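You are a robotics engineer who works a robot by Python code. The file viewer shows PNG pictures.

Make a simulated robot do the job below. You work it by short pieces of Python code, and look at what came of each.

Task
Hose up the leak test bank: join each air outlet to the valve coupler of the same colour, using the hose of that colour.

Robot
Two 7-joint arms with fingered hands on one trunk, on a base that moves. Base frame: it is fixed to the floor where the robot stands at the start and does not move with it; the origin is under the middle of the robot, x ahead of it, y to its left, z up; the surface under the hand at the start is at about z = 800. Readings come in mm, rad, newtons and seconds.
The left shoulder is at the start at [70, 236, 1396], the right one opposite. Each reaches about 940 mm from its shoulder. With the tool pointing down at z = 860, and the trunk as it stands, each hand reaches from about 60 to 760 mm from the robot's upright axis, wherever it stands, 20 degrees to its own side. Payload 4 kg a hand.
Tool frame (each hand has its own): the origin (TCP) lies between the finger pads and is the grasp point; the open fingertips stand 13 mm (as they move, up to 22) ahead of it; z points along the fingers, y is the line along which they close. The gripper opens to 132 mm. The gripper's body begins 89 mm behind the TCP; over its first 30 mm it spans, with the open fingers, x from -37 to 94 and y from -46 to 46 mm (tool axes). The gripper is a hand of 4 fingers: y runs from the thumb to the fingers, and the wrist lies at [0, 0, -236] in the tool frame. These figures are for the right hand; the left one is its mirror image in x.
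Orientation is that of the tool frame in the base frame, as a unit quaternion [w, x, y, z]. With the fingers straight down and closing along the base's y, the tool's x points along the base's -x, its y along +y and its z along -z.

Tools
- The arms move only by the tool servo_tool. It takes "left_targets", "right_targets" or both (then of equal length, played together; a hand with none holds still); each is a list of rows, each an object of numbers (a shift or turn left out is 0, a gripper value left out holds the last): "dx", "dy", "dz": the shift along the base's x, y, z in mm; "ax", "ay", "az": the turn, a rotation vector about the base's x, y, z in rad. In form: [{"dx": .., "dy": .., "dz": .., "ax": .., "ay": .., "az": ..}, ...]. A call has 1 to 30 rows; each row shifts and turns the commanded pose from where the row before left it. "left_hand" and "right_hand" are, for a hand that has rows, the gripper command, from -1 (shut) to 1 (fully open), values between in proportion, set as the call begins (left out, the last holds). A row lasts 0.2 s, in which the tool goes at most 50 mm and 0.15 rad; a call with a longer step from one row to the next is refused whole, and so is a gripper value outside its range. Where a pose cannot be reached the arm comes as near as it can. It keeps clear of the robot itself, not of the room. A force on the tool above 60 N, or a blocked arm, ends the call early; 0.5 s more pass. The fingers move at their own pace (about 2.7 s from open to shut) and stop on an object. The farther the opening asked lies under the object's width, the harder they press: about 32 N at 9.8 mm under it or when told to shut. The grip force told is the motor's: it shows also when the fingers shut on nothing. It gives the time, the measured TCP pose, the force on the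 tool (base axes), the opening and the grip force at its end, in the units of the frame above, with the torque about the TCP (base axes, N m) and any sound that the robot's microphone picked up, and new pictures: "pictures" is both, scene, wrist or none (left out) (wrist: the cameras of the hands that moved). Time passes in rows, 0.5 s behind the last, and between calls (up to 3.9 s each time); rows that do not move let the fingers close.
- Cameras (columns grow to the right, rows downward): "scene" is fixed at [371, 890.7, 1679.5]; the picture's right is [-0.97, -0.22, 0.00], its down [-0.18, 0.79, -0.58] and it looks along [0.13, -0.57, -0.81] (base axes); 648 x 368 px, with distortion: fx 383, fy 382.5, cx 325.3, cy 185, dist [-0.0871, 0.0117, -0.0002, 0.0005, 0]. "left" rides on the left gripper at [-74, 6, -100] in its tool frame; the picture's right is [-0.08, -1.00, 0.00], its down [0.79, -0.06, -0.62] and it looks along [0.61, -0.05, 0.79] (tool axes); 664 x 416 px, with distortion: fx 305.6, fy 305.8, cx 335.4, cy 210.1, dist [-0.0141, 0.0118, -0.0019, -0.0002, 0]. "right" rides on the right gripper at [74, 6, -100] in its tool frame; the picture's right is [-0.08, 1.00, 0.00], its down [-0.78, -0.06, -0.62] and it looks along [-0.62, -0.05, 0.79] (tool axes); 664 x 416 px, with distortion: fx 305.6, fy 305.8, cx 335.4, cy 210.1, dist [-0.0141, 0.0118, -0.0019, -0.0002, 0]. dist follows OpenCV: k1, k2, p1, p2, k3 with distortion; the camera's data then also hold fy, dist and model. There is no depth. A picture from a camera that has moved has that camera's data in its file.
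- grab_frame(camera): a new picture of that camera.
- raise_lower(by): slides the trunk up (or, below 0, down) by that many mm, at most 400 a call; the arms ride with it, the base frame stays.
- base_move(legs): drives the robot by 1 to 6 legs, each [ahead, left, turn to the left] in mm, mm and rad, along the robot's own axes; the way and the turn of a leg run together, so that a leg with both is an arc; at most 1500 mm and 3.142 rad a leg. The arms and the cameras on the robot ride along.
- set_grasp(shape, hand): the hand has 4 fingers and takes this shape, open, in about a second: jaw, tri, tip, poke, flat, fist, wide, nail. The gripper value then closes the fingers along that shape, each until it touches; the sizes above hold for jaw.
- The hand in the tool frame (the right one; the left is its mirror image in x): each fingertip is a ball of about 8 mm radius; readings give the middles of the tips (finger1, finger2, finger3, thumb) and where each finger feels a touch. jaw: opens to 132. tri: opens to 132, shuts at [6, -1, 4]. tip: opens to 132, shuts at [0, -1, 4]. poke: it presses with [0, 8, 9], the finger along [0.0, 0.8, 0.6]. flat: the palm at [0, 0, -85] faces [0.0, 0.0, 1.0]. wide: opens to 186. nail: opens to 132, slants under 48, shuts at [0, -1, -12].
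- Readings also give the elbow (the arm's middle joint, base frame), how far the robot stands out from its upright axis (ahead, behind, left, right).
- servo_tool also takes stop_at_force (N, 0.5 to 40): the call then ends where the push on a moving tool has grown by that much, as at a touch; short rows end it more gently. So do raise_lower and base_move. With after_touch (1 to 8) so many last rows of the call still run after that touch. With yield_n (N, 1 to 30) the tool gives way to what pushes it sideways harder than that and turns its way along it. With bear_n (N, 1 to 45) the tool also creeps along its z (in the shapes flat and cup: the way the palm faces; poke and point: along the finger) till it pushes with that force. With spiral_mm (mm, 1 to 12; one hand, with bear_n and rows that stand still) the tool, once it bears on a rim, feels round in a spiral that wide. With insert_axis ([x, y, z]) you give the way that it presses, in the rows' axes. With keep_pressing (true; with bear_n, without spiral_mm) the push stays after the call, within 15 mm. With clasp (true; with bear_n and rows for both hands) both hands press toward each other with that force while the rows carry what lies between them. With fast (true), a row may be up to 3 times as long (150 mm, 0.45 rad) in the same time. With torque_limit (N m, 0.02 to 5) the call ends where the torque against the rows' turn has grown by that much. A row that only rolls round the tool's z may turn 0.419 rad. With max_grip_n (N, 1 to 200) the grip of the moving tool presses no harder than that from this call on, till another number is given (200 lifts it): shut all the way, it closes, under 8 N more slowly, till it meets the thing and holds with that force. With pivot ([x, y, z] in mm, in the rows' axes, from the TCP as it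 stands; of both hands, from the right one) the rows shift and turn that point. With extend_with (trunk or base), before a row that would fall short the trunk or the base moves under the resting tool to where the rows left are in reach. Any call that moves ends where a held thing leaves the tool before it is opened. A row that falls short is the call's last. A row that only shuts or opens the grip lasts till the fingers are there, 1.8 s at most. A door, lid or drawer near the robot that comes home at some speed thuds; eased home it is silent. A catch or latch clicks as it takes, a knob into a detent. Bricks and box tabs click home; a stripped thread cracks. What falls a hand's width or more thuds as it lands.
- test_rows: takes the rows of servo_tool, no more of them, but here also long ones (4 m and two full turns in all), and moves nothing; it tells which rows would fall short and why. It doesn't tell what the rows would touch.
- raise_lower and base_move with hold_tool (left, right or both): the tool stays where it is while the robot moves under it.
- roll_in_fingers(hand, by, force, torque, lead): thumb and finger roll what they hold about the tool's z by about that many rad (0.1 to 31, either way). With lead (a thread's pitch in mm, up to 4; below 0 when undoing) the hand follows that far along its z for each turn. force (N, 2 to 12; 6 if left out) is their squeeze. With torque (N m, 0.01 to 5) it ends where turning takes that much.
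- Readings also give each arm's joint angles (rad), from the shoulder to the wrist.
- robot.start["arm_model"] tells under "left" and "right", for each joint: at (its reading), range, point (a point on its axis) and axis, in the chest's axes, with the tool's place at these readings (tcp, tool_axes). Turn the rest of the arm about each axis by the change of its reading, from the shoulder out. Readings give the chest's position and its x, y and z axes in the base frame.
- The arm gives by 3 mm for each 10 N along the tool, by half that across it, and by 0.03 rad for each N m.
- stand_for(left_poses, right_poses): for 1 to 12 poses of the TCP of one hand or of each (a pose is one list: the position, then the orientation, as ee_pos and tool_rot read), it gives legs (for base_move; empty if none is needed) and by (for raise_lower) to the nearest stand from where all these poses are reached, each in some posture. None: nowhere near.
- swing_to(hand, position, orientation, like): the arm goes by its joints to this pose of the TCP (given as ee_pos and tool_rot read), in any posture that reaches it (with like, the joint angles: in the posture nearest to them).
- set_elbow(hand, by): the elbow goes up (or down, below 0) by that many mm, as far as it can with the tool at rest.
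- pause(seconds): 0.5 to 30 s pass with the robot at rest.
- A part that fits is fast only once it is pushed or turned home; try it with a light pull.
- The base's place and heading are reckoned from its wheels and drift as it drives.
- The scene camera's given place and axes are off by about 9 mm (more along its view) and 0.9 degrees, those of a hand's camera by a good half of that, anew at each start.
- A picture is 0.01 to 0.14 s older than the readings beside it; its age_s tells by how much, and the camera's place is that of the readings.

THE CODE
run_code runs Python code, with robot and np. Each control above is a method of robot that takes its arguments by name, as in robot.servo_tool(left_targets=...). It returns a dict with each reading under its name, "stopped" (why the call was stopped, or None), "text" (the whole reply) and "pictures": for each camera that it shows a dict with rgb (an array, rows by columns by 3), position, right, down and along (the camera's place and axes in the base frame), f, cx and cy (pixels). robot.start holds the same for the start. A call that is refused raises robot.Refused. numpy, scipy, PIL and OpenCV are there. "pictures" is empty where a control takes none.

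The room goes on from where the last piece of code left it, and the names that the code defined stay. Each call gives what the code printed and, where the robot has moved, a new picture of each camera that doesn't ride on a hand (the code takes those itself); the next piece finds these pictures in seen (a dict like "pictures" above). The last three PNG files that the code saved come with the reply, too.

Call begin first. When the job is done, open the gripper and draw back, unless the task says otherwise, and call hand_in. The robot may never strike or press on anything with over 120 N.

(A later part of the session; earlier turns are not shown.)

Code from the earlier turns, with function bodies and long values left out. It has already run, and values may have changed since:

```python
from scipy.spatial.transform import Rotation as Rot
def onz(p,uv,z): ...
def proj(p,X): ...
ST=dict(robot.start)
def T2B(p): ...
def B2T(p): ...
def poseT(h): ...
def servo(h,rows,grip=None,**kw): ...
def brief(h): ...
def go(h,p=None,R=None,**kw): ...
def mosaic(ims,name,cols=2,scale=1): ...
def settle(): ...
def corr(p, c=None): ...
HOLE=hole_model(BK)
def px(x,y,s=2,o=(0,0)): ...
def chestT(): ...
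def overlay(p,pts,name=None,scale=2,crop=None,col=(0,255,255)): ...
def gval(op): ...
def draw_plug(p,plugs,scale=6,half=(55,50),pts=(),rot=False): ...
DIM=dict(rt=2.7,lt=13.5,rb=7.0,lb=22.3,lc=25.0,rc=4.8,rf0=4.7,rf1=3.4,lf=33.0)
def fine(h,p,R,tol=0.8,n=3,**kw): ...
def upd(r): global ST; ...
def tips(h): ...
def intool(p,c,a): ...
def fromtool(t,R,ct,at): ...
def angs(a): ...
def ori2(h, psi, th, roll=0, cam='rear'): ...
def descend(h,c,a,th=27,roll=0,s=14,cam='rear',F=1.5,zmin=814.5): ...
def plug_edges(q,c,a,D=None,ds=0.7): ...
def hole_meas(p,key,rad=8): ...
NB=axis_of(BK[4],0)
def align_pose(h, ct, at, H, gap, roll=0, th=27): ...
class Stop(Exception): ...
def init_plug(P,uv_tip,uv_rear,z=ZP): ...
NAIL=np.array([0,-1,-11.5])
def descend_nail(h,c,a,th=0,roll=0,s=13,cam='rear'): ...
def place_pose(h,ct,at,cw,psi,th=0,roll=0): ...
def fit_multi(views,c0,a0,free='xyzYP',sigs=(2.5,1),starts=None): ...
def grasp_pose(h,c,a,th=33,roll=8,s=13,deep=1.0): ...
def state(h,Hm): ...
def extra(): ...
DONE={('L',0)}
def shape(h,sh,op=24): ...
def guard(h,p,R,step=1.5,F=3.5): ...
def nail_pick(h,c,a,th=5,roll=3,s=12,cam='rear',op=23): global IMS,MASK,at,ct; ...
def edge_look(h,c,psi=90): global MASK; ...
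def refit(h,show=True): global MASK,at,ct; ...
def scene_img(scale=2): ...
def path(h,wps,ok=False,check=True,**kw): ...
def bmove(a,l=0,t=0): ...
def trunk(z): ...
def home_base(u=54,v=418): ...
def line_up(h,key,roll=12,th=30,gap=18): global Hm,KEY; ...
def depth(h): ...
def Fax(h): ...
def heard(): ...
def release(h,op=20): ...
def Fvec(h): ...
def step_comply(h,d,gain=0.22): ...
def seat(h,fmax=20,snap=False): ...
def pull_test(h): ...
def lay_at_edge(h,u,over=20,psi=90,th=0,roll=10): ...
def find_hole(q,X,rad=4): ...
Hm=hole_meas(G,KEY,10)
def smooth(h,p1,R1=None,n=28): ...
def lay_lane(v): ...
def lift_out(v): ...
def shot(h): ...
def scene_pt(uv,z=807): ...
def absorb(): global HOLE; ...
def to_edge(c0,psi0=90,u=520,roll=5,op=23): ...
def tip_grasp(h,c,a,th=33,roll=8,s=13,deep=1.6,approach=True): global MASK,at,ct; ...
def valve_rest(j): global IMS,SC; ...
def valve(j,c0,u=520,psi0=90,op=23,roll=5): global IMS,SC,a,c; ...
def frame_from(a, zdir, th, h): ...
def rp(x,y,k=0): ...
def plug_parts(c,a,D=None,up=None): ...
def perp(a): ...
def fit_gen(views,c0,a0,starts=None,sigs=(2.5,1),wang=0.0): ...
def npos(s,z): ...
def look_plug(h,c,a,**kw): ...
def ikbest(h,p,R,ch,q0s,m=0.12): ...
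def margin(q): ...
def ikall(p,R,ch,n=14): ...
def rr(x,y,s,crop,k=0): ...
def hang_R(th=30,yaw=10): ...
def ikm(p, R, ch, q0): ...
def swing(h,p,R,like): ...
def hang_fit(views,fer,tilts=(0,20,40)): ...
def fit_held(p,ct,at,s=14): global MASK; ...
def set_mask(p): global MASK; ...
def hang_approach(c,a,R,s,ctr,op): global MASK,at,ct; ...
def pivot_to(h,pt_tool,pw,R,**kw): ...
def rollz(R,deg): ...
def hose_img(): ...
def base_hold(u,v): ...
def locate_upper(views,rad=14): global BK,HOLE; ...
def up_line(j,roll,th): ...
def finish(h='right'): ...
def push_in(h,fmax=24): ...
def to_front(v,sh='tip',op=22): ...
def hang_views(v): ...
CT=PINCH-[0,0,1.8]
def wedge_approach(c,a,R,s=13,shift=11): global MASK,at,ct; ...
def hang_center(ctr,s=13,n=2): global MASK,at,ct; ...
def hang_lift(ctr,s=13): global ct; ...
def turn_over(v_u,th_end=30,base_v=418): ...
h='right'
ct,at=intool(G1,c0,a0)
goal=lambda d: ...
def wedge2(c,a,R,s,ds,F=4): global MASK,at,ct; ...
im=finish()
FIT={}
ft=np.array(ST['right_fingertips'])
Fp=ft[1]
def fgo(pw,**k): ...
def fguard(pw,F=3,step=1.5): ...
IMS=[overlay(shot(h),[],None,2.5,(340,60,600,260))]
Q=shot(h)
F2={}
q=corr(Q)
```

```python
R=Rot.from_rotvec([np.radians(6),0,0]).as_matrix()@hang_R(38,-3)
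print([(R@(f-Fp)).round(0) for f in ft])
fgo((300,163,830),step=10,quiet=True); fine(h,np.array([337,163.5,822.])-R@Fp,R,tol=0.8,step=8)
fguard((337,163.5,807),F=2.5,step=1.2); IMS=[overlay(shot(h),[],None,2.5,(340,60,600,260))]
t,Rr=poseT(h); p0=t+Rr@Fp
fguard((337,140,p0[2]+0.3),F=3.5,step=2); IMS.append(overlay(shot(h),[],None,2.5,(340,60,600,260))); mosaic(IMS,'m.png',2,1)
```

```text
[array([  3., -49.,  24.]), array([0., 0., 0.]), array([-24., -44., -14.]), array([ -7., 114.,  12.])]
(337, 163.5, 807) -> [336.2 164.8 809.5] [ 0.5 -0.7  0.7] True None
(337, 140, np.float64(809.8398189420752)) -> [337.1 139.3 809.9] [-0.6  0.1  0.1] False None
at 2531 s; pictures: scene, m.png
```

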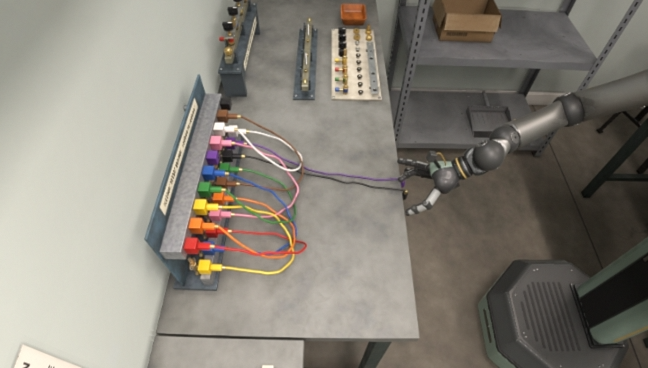

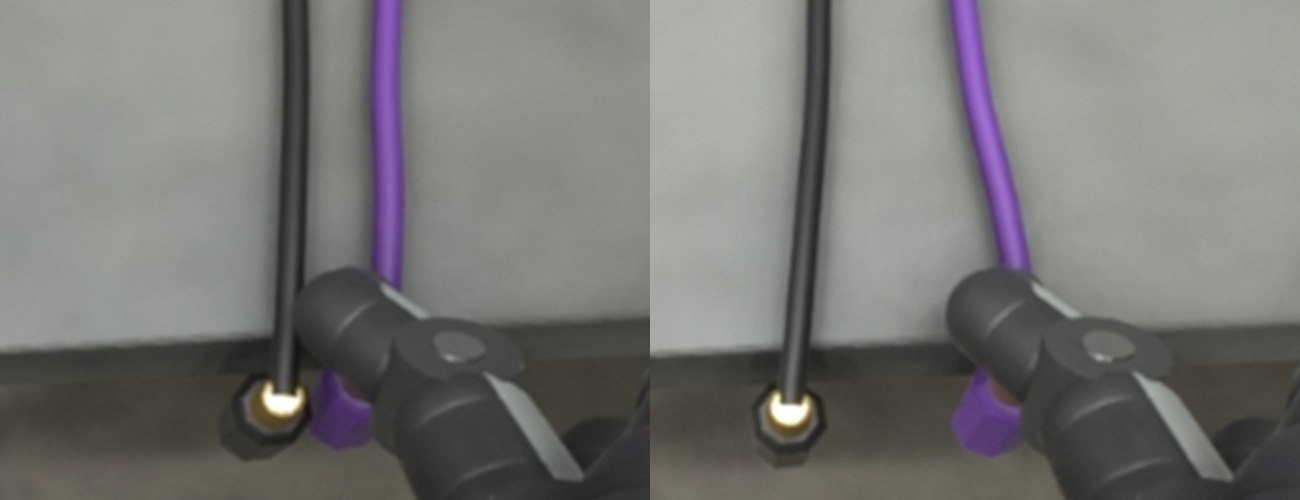

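```python
fguard((337,105,p0[2]+0.1),F=3.5,step=2.5); fguard((337,72,p0[2]),F=3.5,step=2.5)
IMS=[overlay(shot(h),[],None,2,(340,60,600,260))]
fgo((330,76,835),step=8,quiet=True); fgo((270,100,840),step=15,quiet=True)
shape(h,'tip',22); Ya,Yb=hang_views(72)
mosaic(IMS+[overlay(Ya,[],None,2,(250,60,520,260)),overlay(Yb,[],None,2,(250,60,520,260))],'m.png',3,1)
```

```text
(337, 105, np.float64(809.6398189420753)) -> [338.  106.2 811. ] [0.3 1.1 2. ] False None
(337, 72, np.float64(809.5398189420753)) -> [336.6  80.5 810.4] [0.4 0.6 3.4] True None
at 2547 s; pictures: scene, m.png
```

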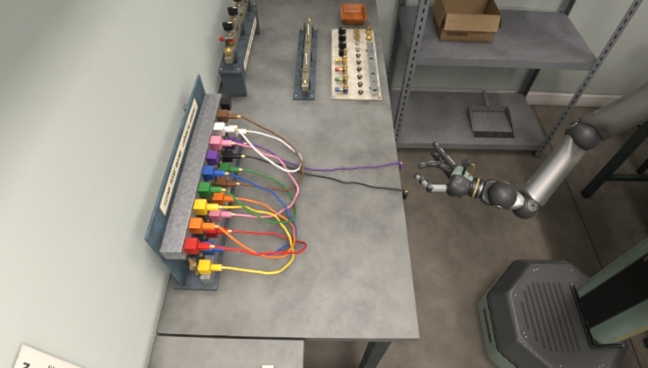

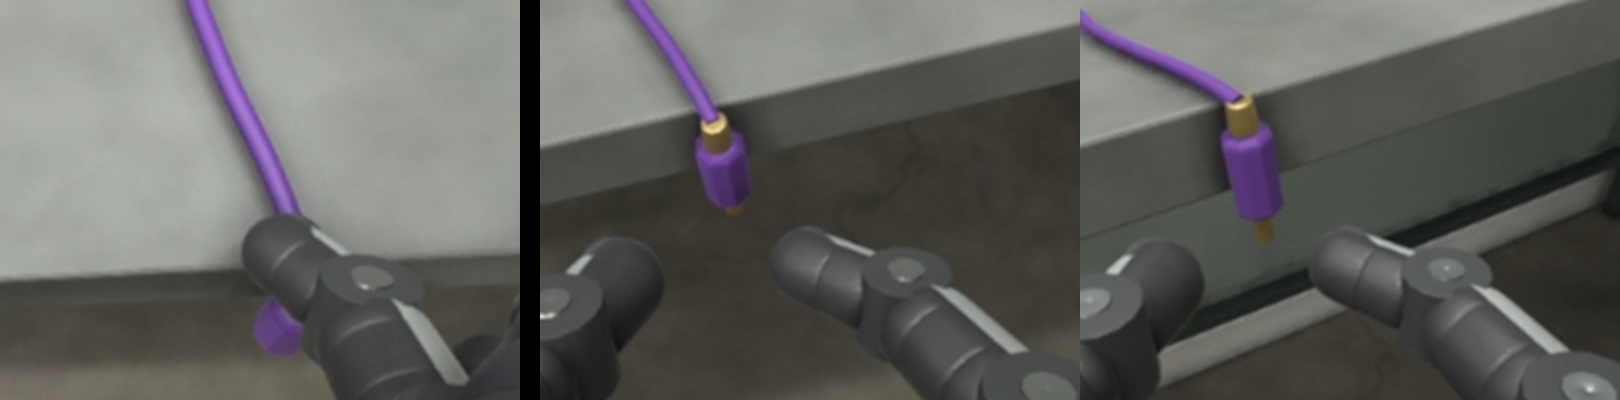

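```python
fer=onz(corr(Ya),px(713-540,122,2,(250,60)),800); c,a,s=hang_fit([Ya,Yb],fer,(0,15))
IMS=[draw_plug(Ya,[(c,a)],3,half=(75,60)),draw_plug(Yb,[(c,a)],3,half=(75,60))]
go(h,(260,c[1],790),hang_R(6,5),quiet=True); shape(h,'nail',23)
c1,a1=hang_approach(c,a,hang_R(6,5),14,NAIL,23); print(brief(h))
mosaic(IMS,'m.png',3,1)
```

```text
hang [326.3  66.1 768.8] [-0.04, -0.09, -1.0] 3.33 ferrule end [327.5  69.1 801.6] pinch [326.8  67.3 781.7]
short [-0.7 -0.3 -0.1] pre-grasp off [ 1.7  1.  -0.2] 3.24 [-0.7  0.6 -1.6 -0.2 -0.4] tips [0.0, 20.6, -11.1] [0.2, -20.6, -13.1] touch [None, None, None, [3.3, -21.8, -3.6]]
right p=[338.9  65.7 781.6] F=[-2.7  0.5 -0.7] open=23.2 gf=0.0 q=[0.38, 0.58, -1.01, 1.3, 0.73, -0.25, 2.38] stop=None
at 2560 s; pictures: scene, m.png
```

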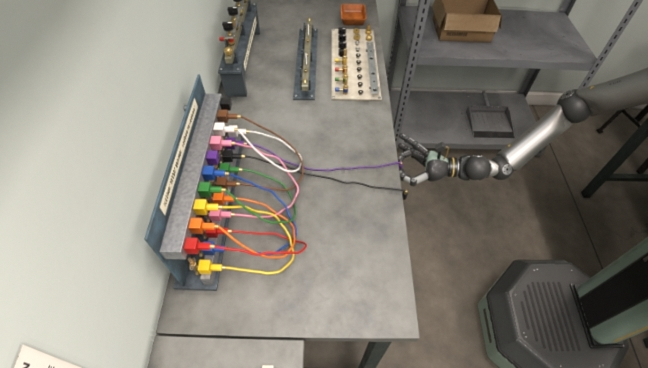

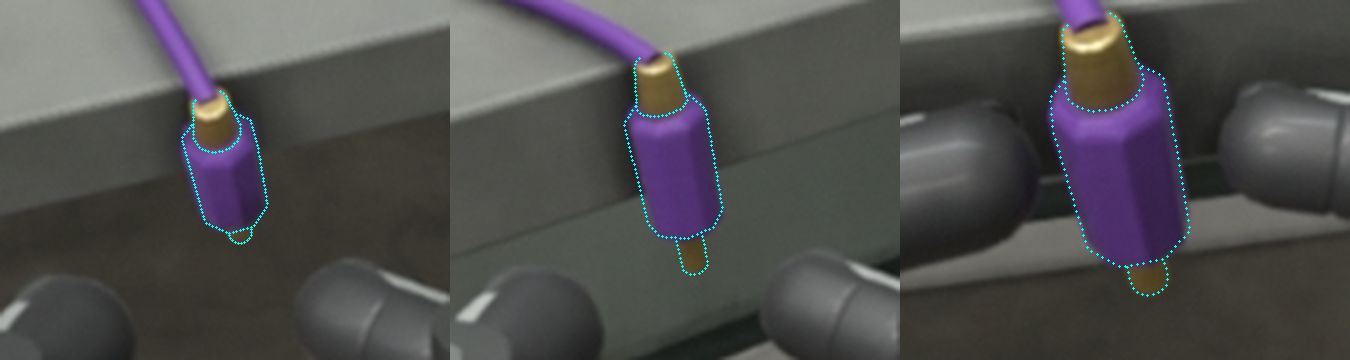

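```python
servo(h,[{}]*6,gval(5),max_grip_n=6); print(brief(h),tips(h))
t,R=poseT(h); pw=t+R@NAIL; R2=hang_R(6,12)
pivot_to(h,NAIL,pw+[-6,0,1],R2,step=2,astep=0.05,stop_at_force=5,quiet=True)
r=guard(h,pw+[-15,0,1]-R2@NAIL,R2,step=1.5,F=2); t,R=poseT(h); print(t+R@NAIL,Fvec(h),r['stopped'])
IMS=[overlay(shot(h),[],None,2.5,(220,20,480,280)),hose_img()]; mosaic(IMS,'m.png',2,1)
```

```text
right p=[338.9  64.6 782.4] F=[-1.8 -0.4  1.1] open=10.0 gf=5.6 q=[0.39, 0.58, -1.01, 1.3, 0.74, -0.25, 2.38] stop=None tips [0.3, 12.2, -11.0] [-0.2, -16.2, -13.6] touch [[17.5, 84.8, 5.0], [0.2, 6.6, -9.1], None, [0.8, -7.7, -10.7]]
[312.8  66.  785.1] [-0.4  0.1 -0.2] None
at 2567 s; pictures: scene, m.png
```

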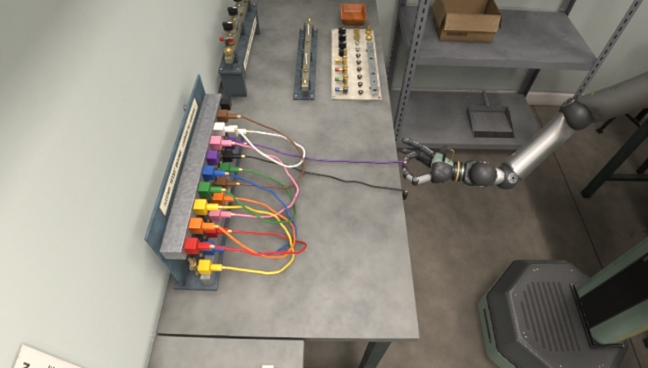

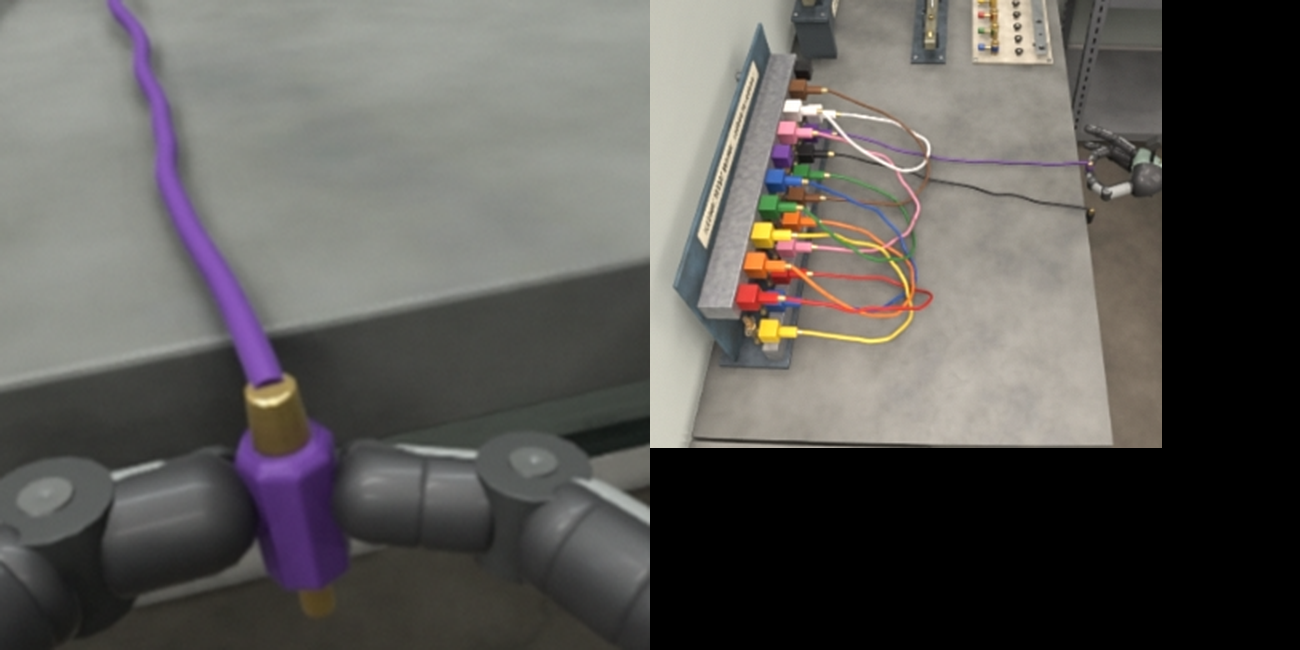

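```python
t,R=poseT(h); r=guard(h,t+[-3,0,-2],R,step=1.5,F=1.5); print(Fvec(h))
servo(h,[{}]*5,gval(26)); t,R=poseT(h); go(h,t+[-50,0,0],R,step=8,quiet=True)
shape(h,'tip',22); Ya,Yb=hang_views(68)
mosaic([overlay(Ya,[],None,2,(250,60,520,260)),overlay(Yb,[],None,2,(250,60,520,260))],'m.png',2,1)
```

```text
[ 0.7  0.4 -0.7]
at 2582 s; pictures: scene, m.png
```

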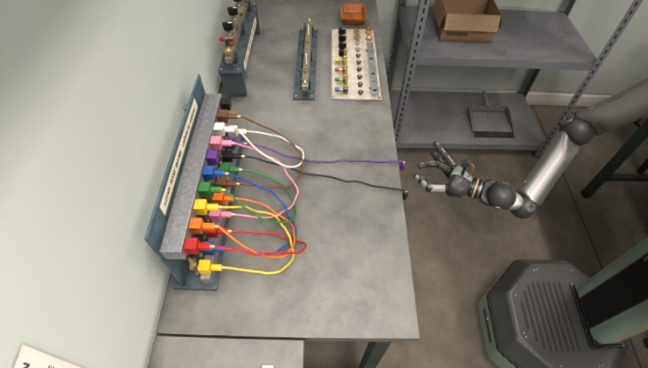

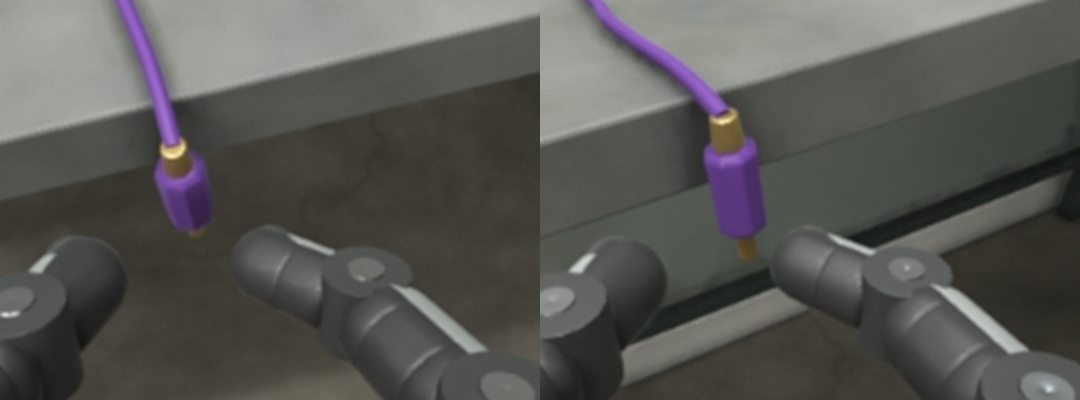

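```python
fer=onz(corr(Ya),px(173,146,2,(250,60)),799); c,a,s=hang_fit([Ya,Yb],fer,(0,15))
IMS=[draw_plug(Ya,[(c,a)],3,half=(75,60)),draw_plug(Yb,[(c,a)],3,half=(75,60))]
c1,a1=hang_approach(c,a,hang_R(30,10),13,CT,22); hang_center(CT); print(brief(h),at.round(2).tolist())
mosaic(IMS,'m.png',3,1)
```

```text
hang [318.3  61.6 765.4] [-0.08, -0.09, -0.99] 3.44 ferrule end [321.   64.6 798.2] pinch [319.4  62.8 778.3]
short [ 0.  -0.9 -0. ] pre-grasp off [ 0.8 -1.1  0. ] 3.29 [-0.5 -2.  -0.5  0.7 -1.9] tips [-0.2, 18.7, 5.2] [-0.1, -20.3, 2.6] touch [None, None, None, [6.0, -23.3, 14.2]]
right p=[316.9  63.1 779.7] F=[-2.2 -0.4 -1.1] open=21.5 gf=0.0 q=[0.38, 0.68, -0.83, 1.61, 0.3, -0.8, 2.48] stop=None [-0.88, 0.11, 0.46]
at 2590 s; pictures: scene, m.png
```

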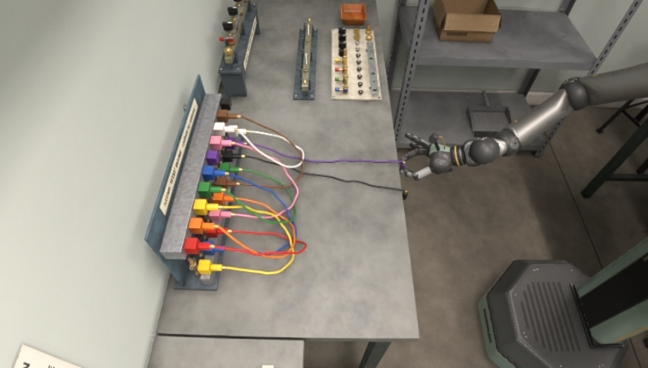

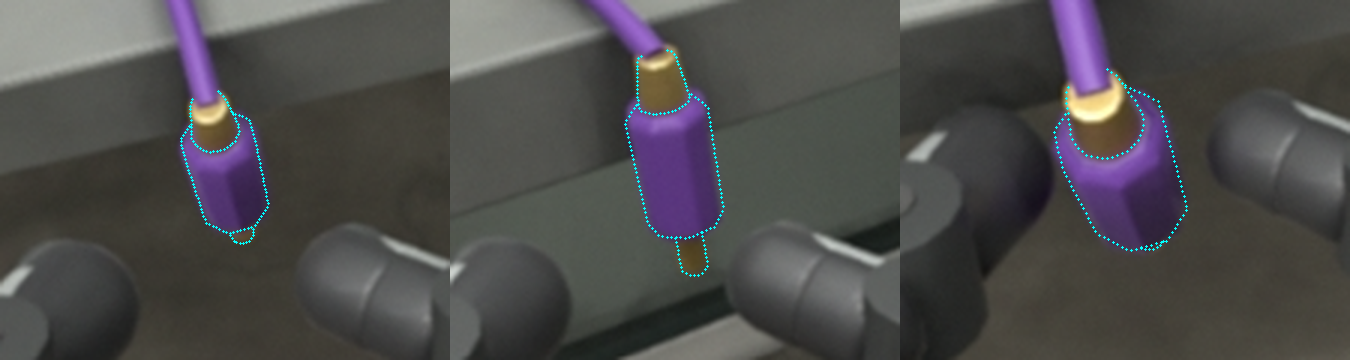

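```python
IMS=[]; SC=[]; hang_lift(CT); print(brief('right'),chestT()[0])
mosaic(IMS+[hose_img()],'m.png',2,1)
```

```text
open 11.1 gf 11.8 tips [-0.3, 11.5, 5.1] [0.5, -14.2, 3.1] touch [None, [-1.3, 5.2, 1.3], None, [-0.8, -7.9, 0.7]]
held [388.6  63.2 935.2] [-174.6  -84.3] 3.66 [-0.   3.4  3.7 -5.4  3.4] in tool [-2.4  2.3  0.7] tilt 24.4
right p=[390.4  65.6 950.6] F=[-0.1  0.5  0. ] open=11.0 gf=11.2 q=[0.57, 0.63, -0.41, 1.65, -0.49, -0.86, 2.64] stop=None [-379.   356.7 1218.9]
at 2602 s; pictures: scene, m.png
```

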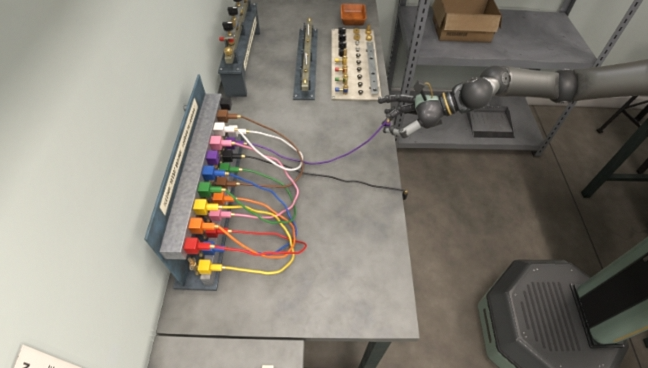

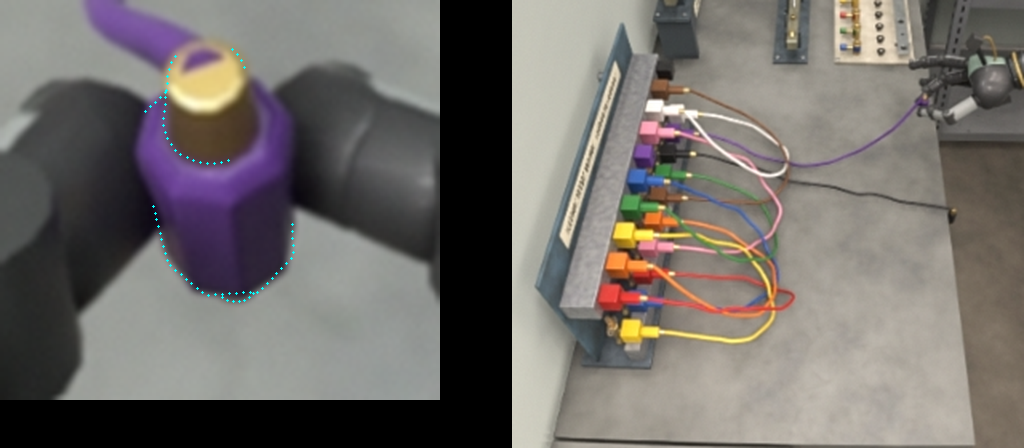

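```python
servo(h,[{}]*3,-1,max_grip_n=25); print(brief(h))
go(h,(392,130,970),hang_R(32,0),step=12,quiet=True)
IMS=[]; SC=[]; turn_over(HOLE['U',4][1],30,400); up_line(4,12,26); print(brief('right'))
mosaic(IMS+SC,'m.png',2,1)
```

```text
right p=[390.3  65.7 950.4] F=[ 0.3  0.4 -0.3] open=10.4 gf=11.4 q=[0.57, 0.63, -0.41, 1.65, -0.49, -0.86, 2.64] stop=None
None [ -29.2  399.3 1220.7] right p=[ 597.4  181.1 1030.2] F=[-0.4 -0.2 -0.5] open=9.8 gf=10.8 q=[1.37, 0.93, -1.11, 2.01, -1.36, -0.49, 0.98] stop=None
right p=[ 682.1  180.1 1030.1] F=[-0.3 -0.6  0. ] open=9.9 gf=10.8 q=[2.02, 0.93, -1.97, 2.05, -0.96, -0.33, 1.11] stop=None [ 327.5 -100.4 1313.1]
bank shift [ 2.8  2.3 -1.2 -0.2] n 3 rms 0.91
held [727.6 198.8 995.7] [-2.2  2. ] 2.89 [-0.2 -2.3  0.4 -1.4  2. ] in tool [-2.6  0.1  0.3] tilt 22.4
held [766.2 201.  974.9] [-0.7  0.1] 2.82 [ 0.2 -0.6 -0.5  0.3  0.1] in tool [-2.4 -0.6  0.7] tilt 22.3
held [786.5 200.9 970. ] [-0.8 -0.2] 2.59 [-0.  -0.9  2.  -0.2 -0.4] in tool [-4.  -1.4 -0.5] tilt 22.7
hole [818.2 201.4 969.4] model [818.2 202.5 968.9] tool tilt 25.5
right p=[770.1 203.  968.4] F=[-0.2  0.1 -0.2] open=9.9 gf=11.4 q=[1.86, 0.6, -1.98, 1.41, -0.95, 0.12, 0.91] stop=None
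at 2632 s; pictures: scene, m.png
```

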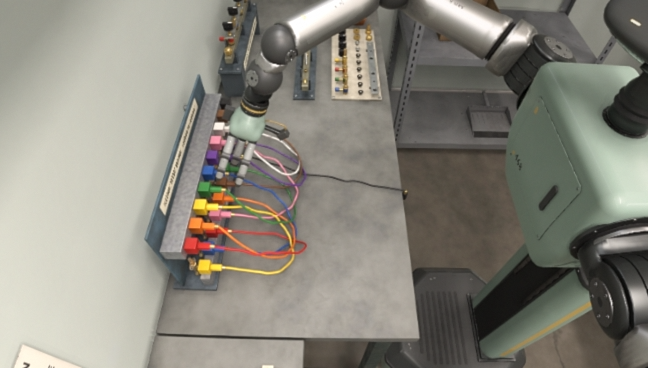

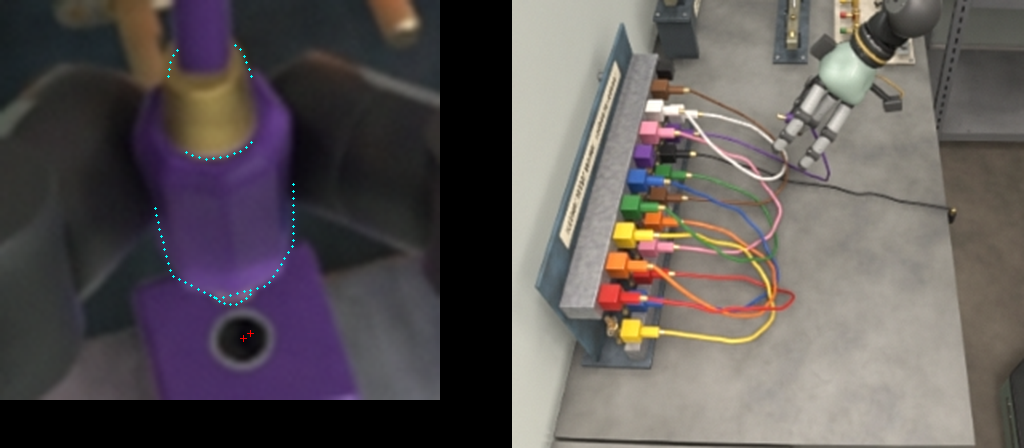

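```python
t,R=poseT(h); goal=lambda d: Hm+NB*d-R@(ct+at*DIM['lt'])
fine(h,goal(-4.5),R,tol=0.6,step=4,stop_at_force=5,ok=True); print(state(h,Hm))
r=servo(h,[{}]*3,bear_n=9,spiral_mm=3,insert_axis=[float(v) for v in T2B(NB)]); sn=bool(heard()); print(heard(),'spiral',state(h,Hm),extra()[:1])
IMS=[]; refit(h); print(state(h,Hm),tips(h)); mosaic(IMS,'m.png',1,1)
```

```text
depth -6.4 side [-0.2  0.3] F=[-0.8 -0.8  0.3] open 9.9 gf 11.5 stop=None []
[] spiral depth 7.7 side [-1.8 -2.5] F=[-4.8 -0.  -1. ] open 8.7 gf 25.1 stop=None [] ['the right tool went since the first touch: [5.3, -0.4, -2.3]']
held [811.7 202.2 968.4] [3.2 1.9] 2.66 [-1.1  1.9  0.4  3.8  0.9] in tool [-3.6  0.6 -1.6] tilt 21.7
depth 6.9 side [ 1.6 -0.6] F=[-4.6  3.1 -0.4] open 8.7 gf 24.9 stop=None [] tips [-0.3, 10.0, 4.1] [-0.2, -11.2, 1.9] touch [None, [-0.9, 5.8, 1.8], None, [0.3, -5.0, 1.3]]
at 2653 s; pictures: scene, m.png
```

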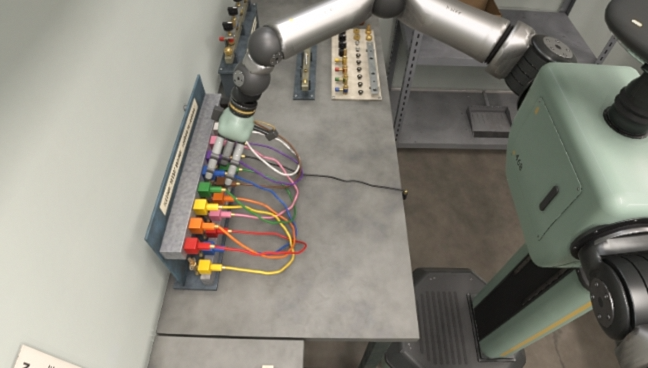

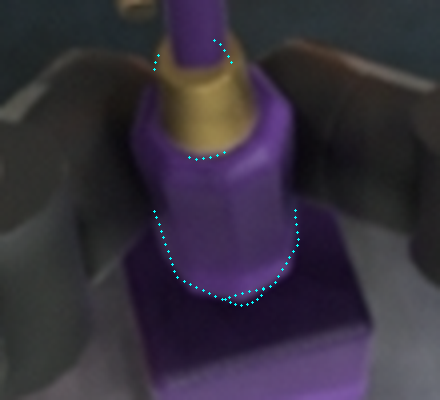

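```python
seat(h,24); print(ST.get('right_touch')); release(h,20); im=overlay(shot(h),[],None,1.5,(200,40,470,270)); absorb()
mosaic([im,hose_img()],'m.png',2,1)
```

```text
push 6.9:5,3,0 7.2:6,2,-0 9.3:9,2,-1 9.6:11,1,0 10.2:14,1,-0 10.3:14,1,-0 9.5:16,0,1 13.4:14,-0,0SNAP 13.4:15,1,-0 13.7:17,1,-0
pull -5.1 N, moved -5.1 depth 8.6
Traceback (most recent call last):
  File "code167", line 1, in <module>
    seat(h,24); print(ST.get('right_touch')); release(h,20); im=overlay(shot(h),[],None,1.5,(200,40,470,270)); absorb()
    ~~~~^^^^^^
  File "code51", line 18, in seat
    pull_test(h)
    ~~~~~~~~~^^^
  File "code53", line 8, in pull_test
    if Fax(h)>-3 or depth(h)-d0<-4.5: raise Stop('not held')
                                      ^^^^^^^^^^^^^^^^^^^^^^
Stop: not held
at 2669 s; pictures: scene
```

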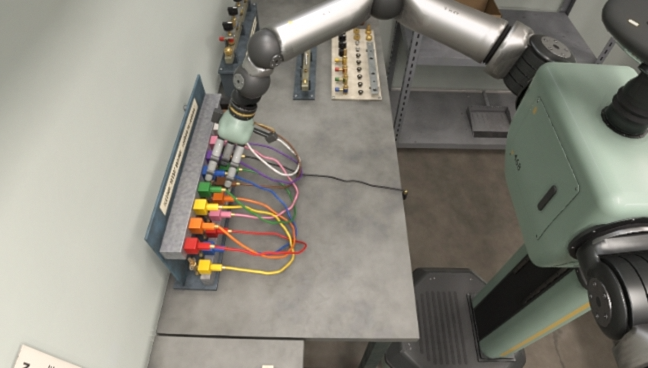

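```python
r=upd(robot.pause(seconds=1)); print(Fvec(h))
IMS=[]; refit(h); print(state(h,Hm),tips(h))
r=step_comply(h,-1.0); print(Fvec(h)); refit(h); print(state(h,Hm))
mosaic(IMS,'m.png',2,1)
```

```text
[ 5.1  0.9 -7.2]
held [813.3 203.6 959.4] [ -5.2 -17.9] 3.54 [  0.4   2.8   0.5 -12.2 -18.5] in tool [-4.1  3.2 -1.4] tilt 39.0
depth 7.9 side [  1.2 -14.2] F=[ 4.5  0.8 -7.3] open 5.3 gf 25.0 stop=None [] tips [-0.1, 3.0, 2.3] [0.0, -6.4, -0.3] touch [None, [-1.1, 3.4, -2.8], [-17.9, 83.7, 10.5], [-1.0, -3.4, -3.9]]
[ 4.6  0.3 -5.8]
held [812.7 204.7 959.6] [ -2.3 -22.6] 3.77 [ 0.1 -0.3  0.3  1.7 -5.3] in tool [-4.3  2.9 -1.4] tilt 44.4
depth 6.9 side [  2.9 -15. ] F=[ 3.5 -0.  -5.4] open 2.4 gf 24.6 stop=None []
at 2672 s; pictures: scene, m.png
```

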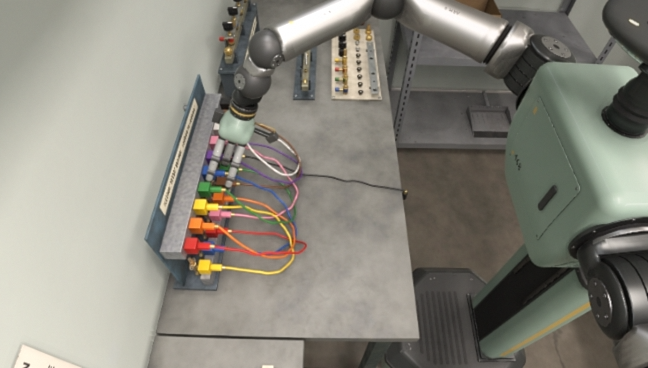

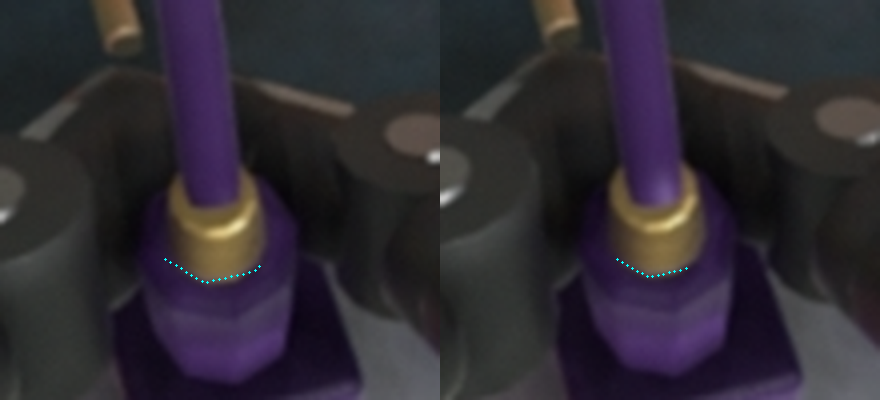

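```python
servo(h,[{}]*5,gval(22)); print(brief(h),tips(h))
t,R=poseT(h); r=guard(h,t-R[:,2]*22,R,step=3,F=4); print(r['stopped'],tips(h))
if not r['stopped']: go(h,t-R[:,2]*56+[-10,0,5],step=15,quiet=True)
G=shot(h); mosaic([overlay(G,[],None,3,(200,40,470,270)),hose_img()],'m.png',2,1)
```

```text
right p=[794.3 196.5 959.5] F=[-8.3 -3.4  2.9] open=21.1 gf=0.0 q=[1.81, 0.52, -1.95, 1.26, -1.0, 0.09, 0.87] stop=None tips [0.2, 19.6, 5.6] [0.1, -17.7, 3.3] touch [[17.6, 103.1, -3.9], None, [-17.9, 90.7, 5.6], [-2.0, -42.3, -19.0]]
stopped in row 3 (right hand): the force on the tool changed by as much as was asked; the commanded pose now lies on the row's line, as far along as the tool got tips [0.2, 19.6, 5.6] [0.7, -27.6, 5.6] touch [None, [-3.0, 14.5, 0.2], [-19.8, 95.3, 3.7], [-2.9, -43.5, -10.3]]
at 2677 s; pictures: scene, m.png
```

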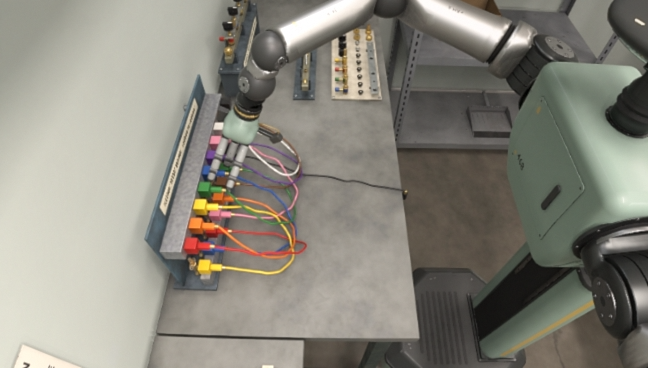

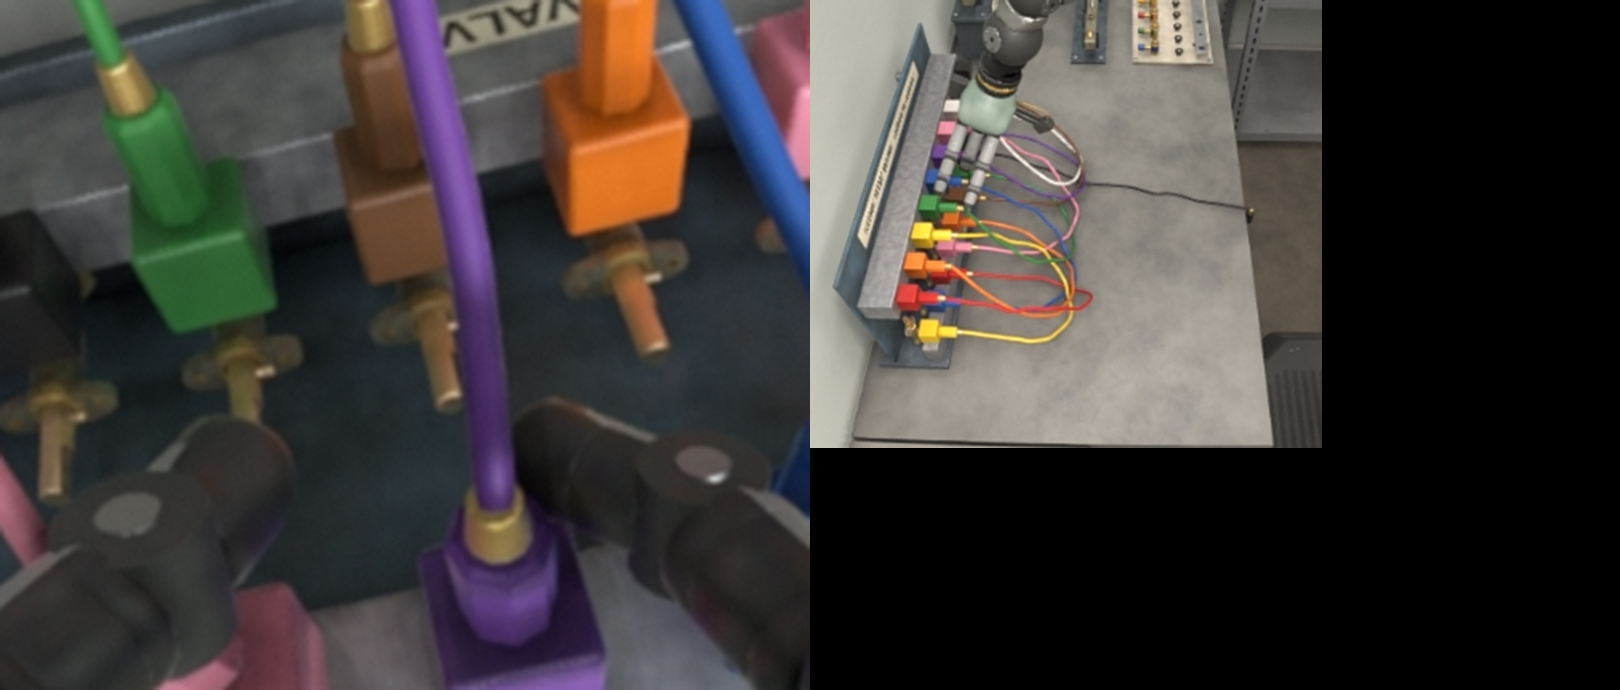

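```python
print(brief(h),Fvec(h)); t,R=poseT(h); print([ (t+R@np.array(f)).round(0) for f in ST['right_fingertips']], HOLE['U',4])
for d in ([-1,4,1.5],[-1,3,4],[-3,1,6]):
    t,_=poseT(h); r=guard(h,t+d,R,step=1.5,F=4); print(poseT(h)[0],Fvec(h),bool(r['stopped']),tips(h))
G=shot(h); mosaic([overlay(G,[],None,3,(200,40,470,270))],'m.png',1,1)
```

```text
right p=[786.2 193.5 962.8] F=[-19.5  -5.5   5.3] open=26.4 gf=0.0 q=[1.82, 0.52, -1.95, 1.29, -1.03, 0.06, 0.91] stop=None [-18.4  -4.9   5.1]
[array([769., 296., 980.]), array([790., 213., 960.]), array([813., 277., 985.]), array([786., 167., 955.])] [818.2 202.5 968.9]
[785.7 187.8 961. ] [-8.4 -4.5  0.1] True tips [-0.3, 19.5, 4.8] [-0.3, -20.9, 4.3] touch [None, [-3.0, 18.4, -1.2], [-20.1, 101.0, -0.9], [-1.8, -39.1, -10.0]]
[785.7 195.6 964.8] [-1.1  7.   2.8] True tips [-0.2, 17.7, 5.0] [0.1, -27.8, 3.9] touch [None, None, None, [-2.0, -44.6, -10.5]]
[782.8 192.3 967.8] [-1.4  2.1  0.4] False tips [-0.4, 19.4, 4.7] [0.3, -21.6, 4.3] touch [None, [-4.2, 15.5, 3.8], None, [-1.0, -40.1, -8.9]]
at 2682 s; pictures: scene, m.png
```

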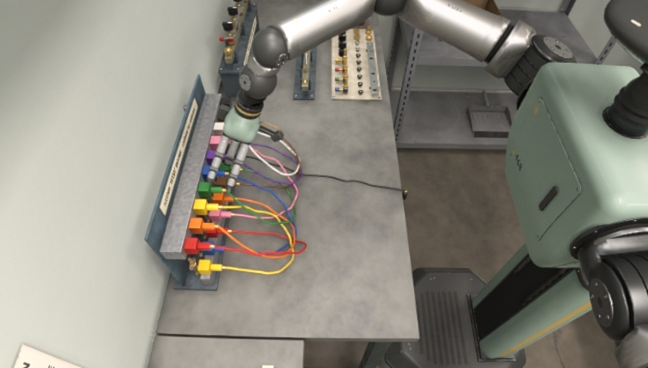

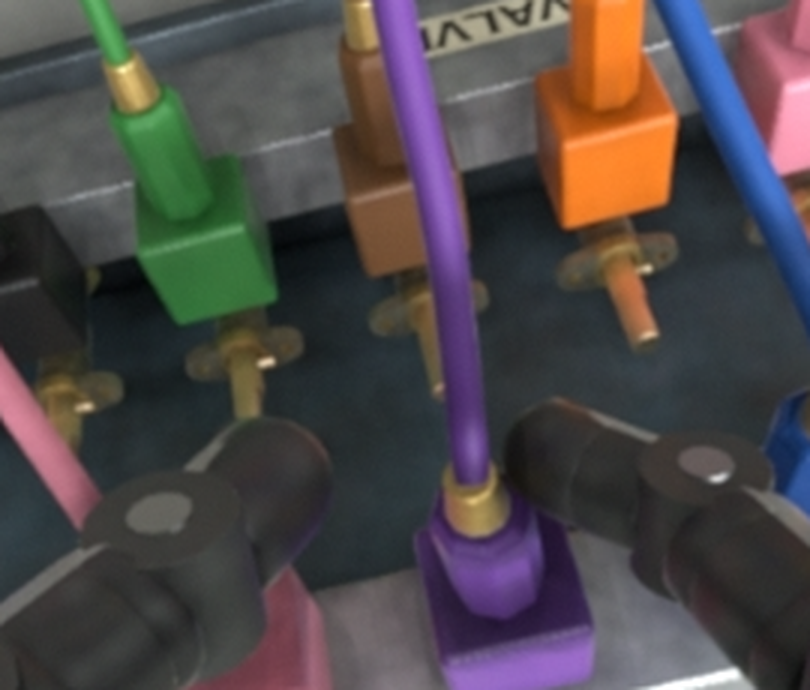

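```python
t,R=poseT(h)
for d in ([-3,2,7],[-7,4,15],[-14,4,30]):
    r=guard(h,t+d,R,step=2,F=4); print(poseT(h)[0],Fvec(h),bool(r['stopped']),tips(h))
    if r['stopped']: break
if not r['stopped']: go(h,t+[-30,4,55],R,step=10,quiet=True)
G=shot(h); mosaic([overlay(G,[],None,2.5,(130,20,560,270))],'m.png',1,1)
```

```text
[779.5 193.2 974.5] [-2.   0.8  0. ] False tips [0.1, 18.8, 5.6] [-0.4, -21.0, 3.6] touch [None, [-3.5, 14.2, 8.2], None, None]
[776.1 197.5 983.8] [-0.6  0.7 -0.2] False tips [0.4, 19.1, 5.2] [-0.4, -21.0, 3.6] touch None
[768.7 195.9 996.4] [1.  0.1 0.2] False tips [0.4, 19.1, 5.2] [-0.4, -21.0, 3.6] touch None
at 2689 s; pictures: scene, m.png
```

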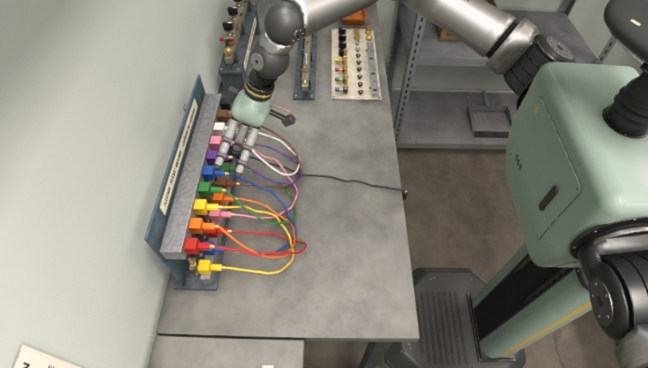

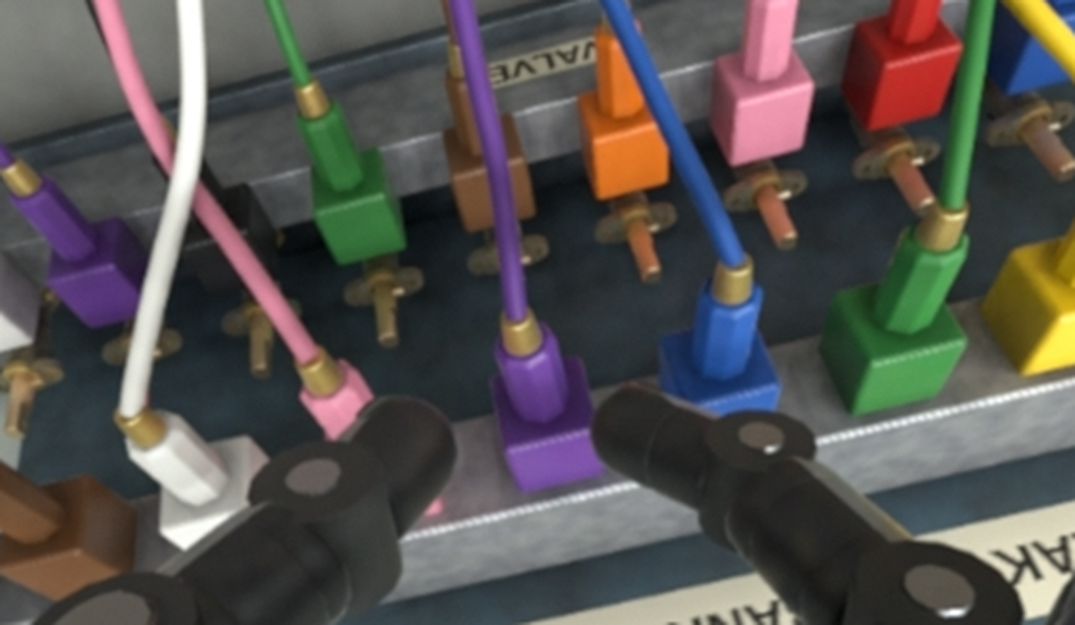

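```python
DONE.add(('U',4))
t,R=poseT(h); go(h,t+[-60,0,30],R,quiet=True)
to_front(175,'nail',23); Ya,Yb=hang_views(175); print(brief('right'),B2T(ST['right_elbow']))
mosaic([overlay(Ya,[],None,2,(250,60,520,260)),overlay(Yb,[],None,2,(250,60,520,260))],'m.png',2,1)
```

```text
swing to [ 0.  -0.  -0.5  2.2  1.1 -0.9  0.9] 0.0 0.32
right p=[179.7 176.  920.6] F=[-0.   0.8  0.6] open=22.6 gf=0.1 q=[1.32, 0.75, -2.13, 2.2, 1.16, -1.5, 2.47] stop=None elbow [ -73.2  -92.6 1135.9]
right p=[275.4 196.6 791. ] F=[0.5 0.4 0.2] open=22.6 gf=0.0 q=[0.59, 0.16, -1.52, 1.04, 1.46, -0.76, 2.17] stop=None [-135.   101.5  931.4]
at 2708 s; pictures: scene, m.png
```

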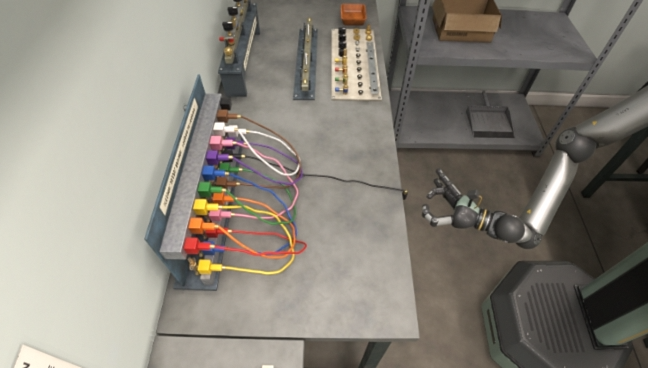

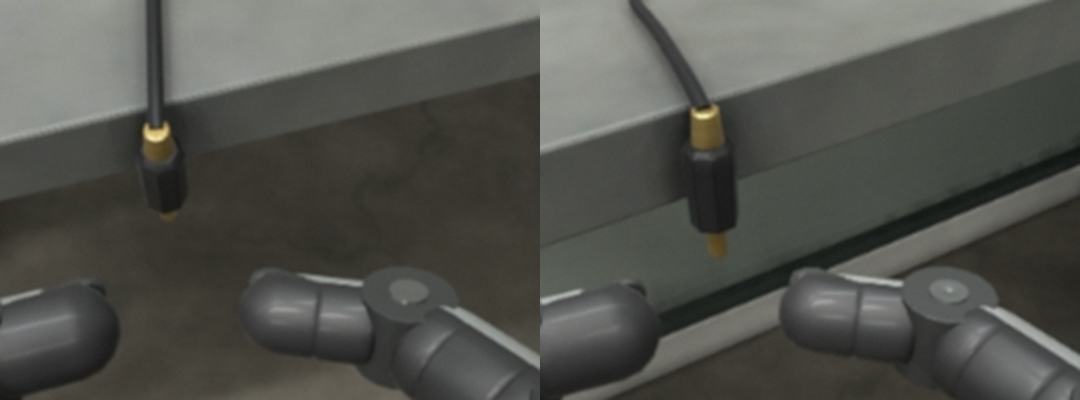

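```python
fer=onz(corr(Ya),px(156,130,2,(250,60)),800); c,a,s=hang_fit([Ya,Yb],fer,(0,))
IMS=[draw_plug(Ya,[(c,a)],3,half=(75,60)),draw_plug(Yb,[(c,a)],3,half=(75,60))]
c1,a1=hang_approach(c,a,hang_R(6,5),14,NAIL,23); print(brief(h),at.round(2).tolist())
mosaic(IMS,'m.png',3,1)
```

```text
hang [326.1 173.7 767.6] [0.02, -0.0, -1.0] 2.38 ferrule end [325.6 173.8 800.6] pinch [325.9 173.7 780.6]
short [-0.2  0.5 -0.7] pre-grasp off [-1.6 -0.1 -0.5] 2.4 [ 0.3  0.4  0.9 -0.   2.5] tips [0.3, 19.2, -11.3] [0.3, -21.2, -12.8] touch None
right p=[337.3 171.3 781.1] F=[-0.1 -0.4 -1. ] open=22.6 gf=0.0 q=[0.63, 0.44, -1.45, 1.18, 0.93, -0.49, 2.51] stop=None [-1.0, 0.0, 0.08]
at 2714 s; pictures: scene, m.png
```

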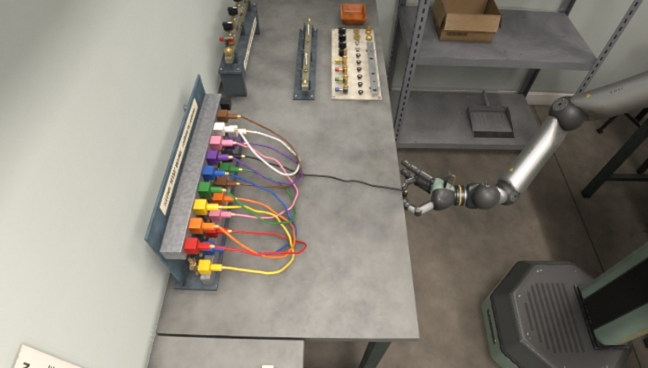

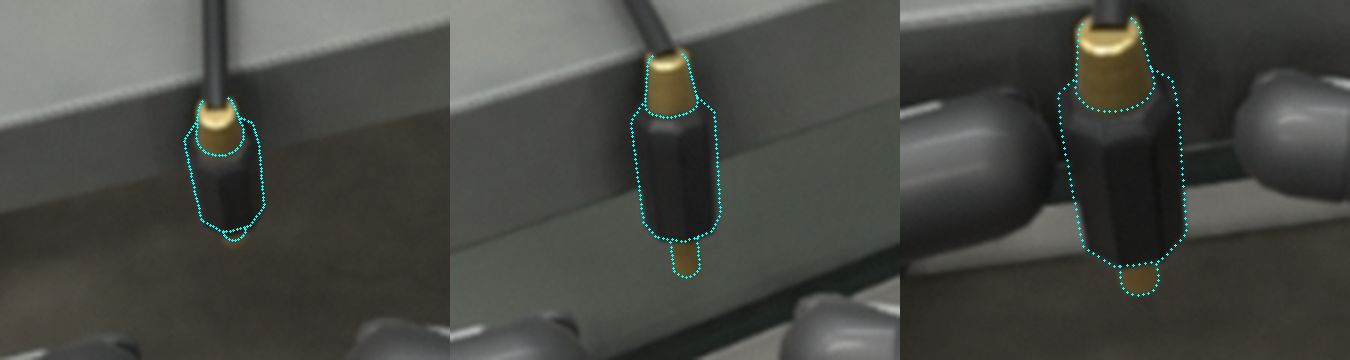

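```python
IMS=[]; SC=[]; hang_lift(NAIL,14); print(brief('right'),chestT()[0])
mosaic(IMS+[hose_img()],'m.png',2,1)
```

```text
open 8.0 gf 24.7 tips [-0.4, 11.6, -12.2] [-0.8, -13.9, -13.3] touch [None, [0.2, 6.4, -11.0], None, [-0.4, -7.6, -12.9]]
held [371.5 171.5 942.3] [-174.1  -57.6] 3.41 [-0.4  1.1  0.1  3.   6.7] in tool [ -2.4   0.1 -12.3] tilt -2.2
right p=[390.3 172.4 949.2] F=[-0.1  0.1 -0.6] open=8.0 gf=25.2 q=[0.64, 0.44, -0.56, 1.61, -0.23, -1.01, 2.46] stop=None [-391.   366.9 1220.7]
at 2727 s; pictures: scene, m.png
```

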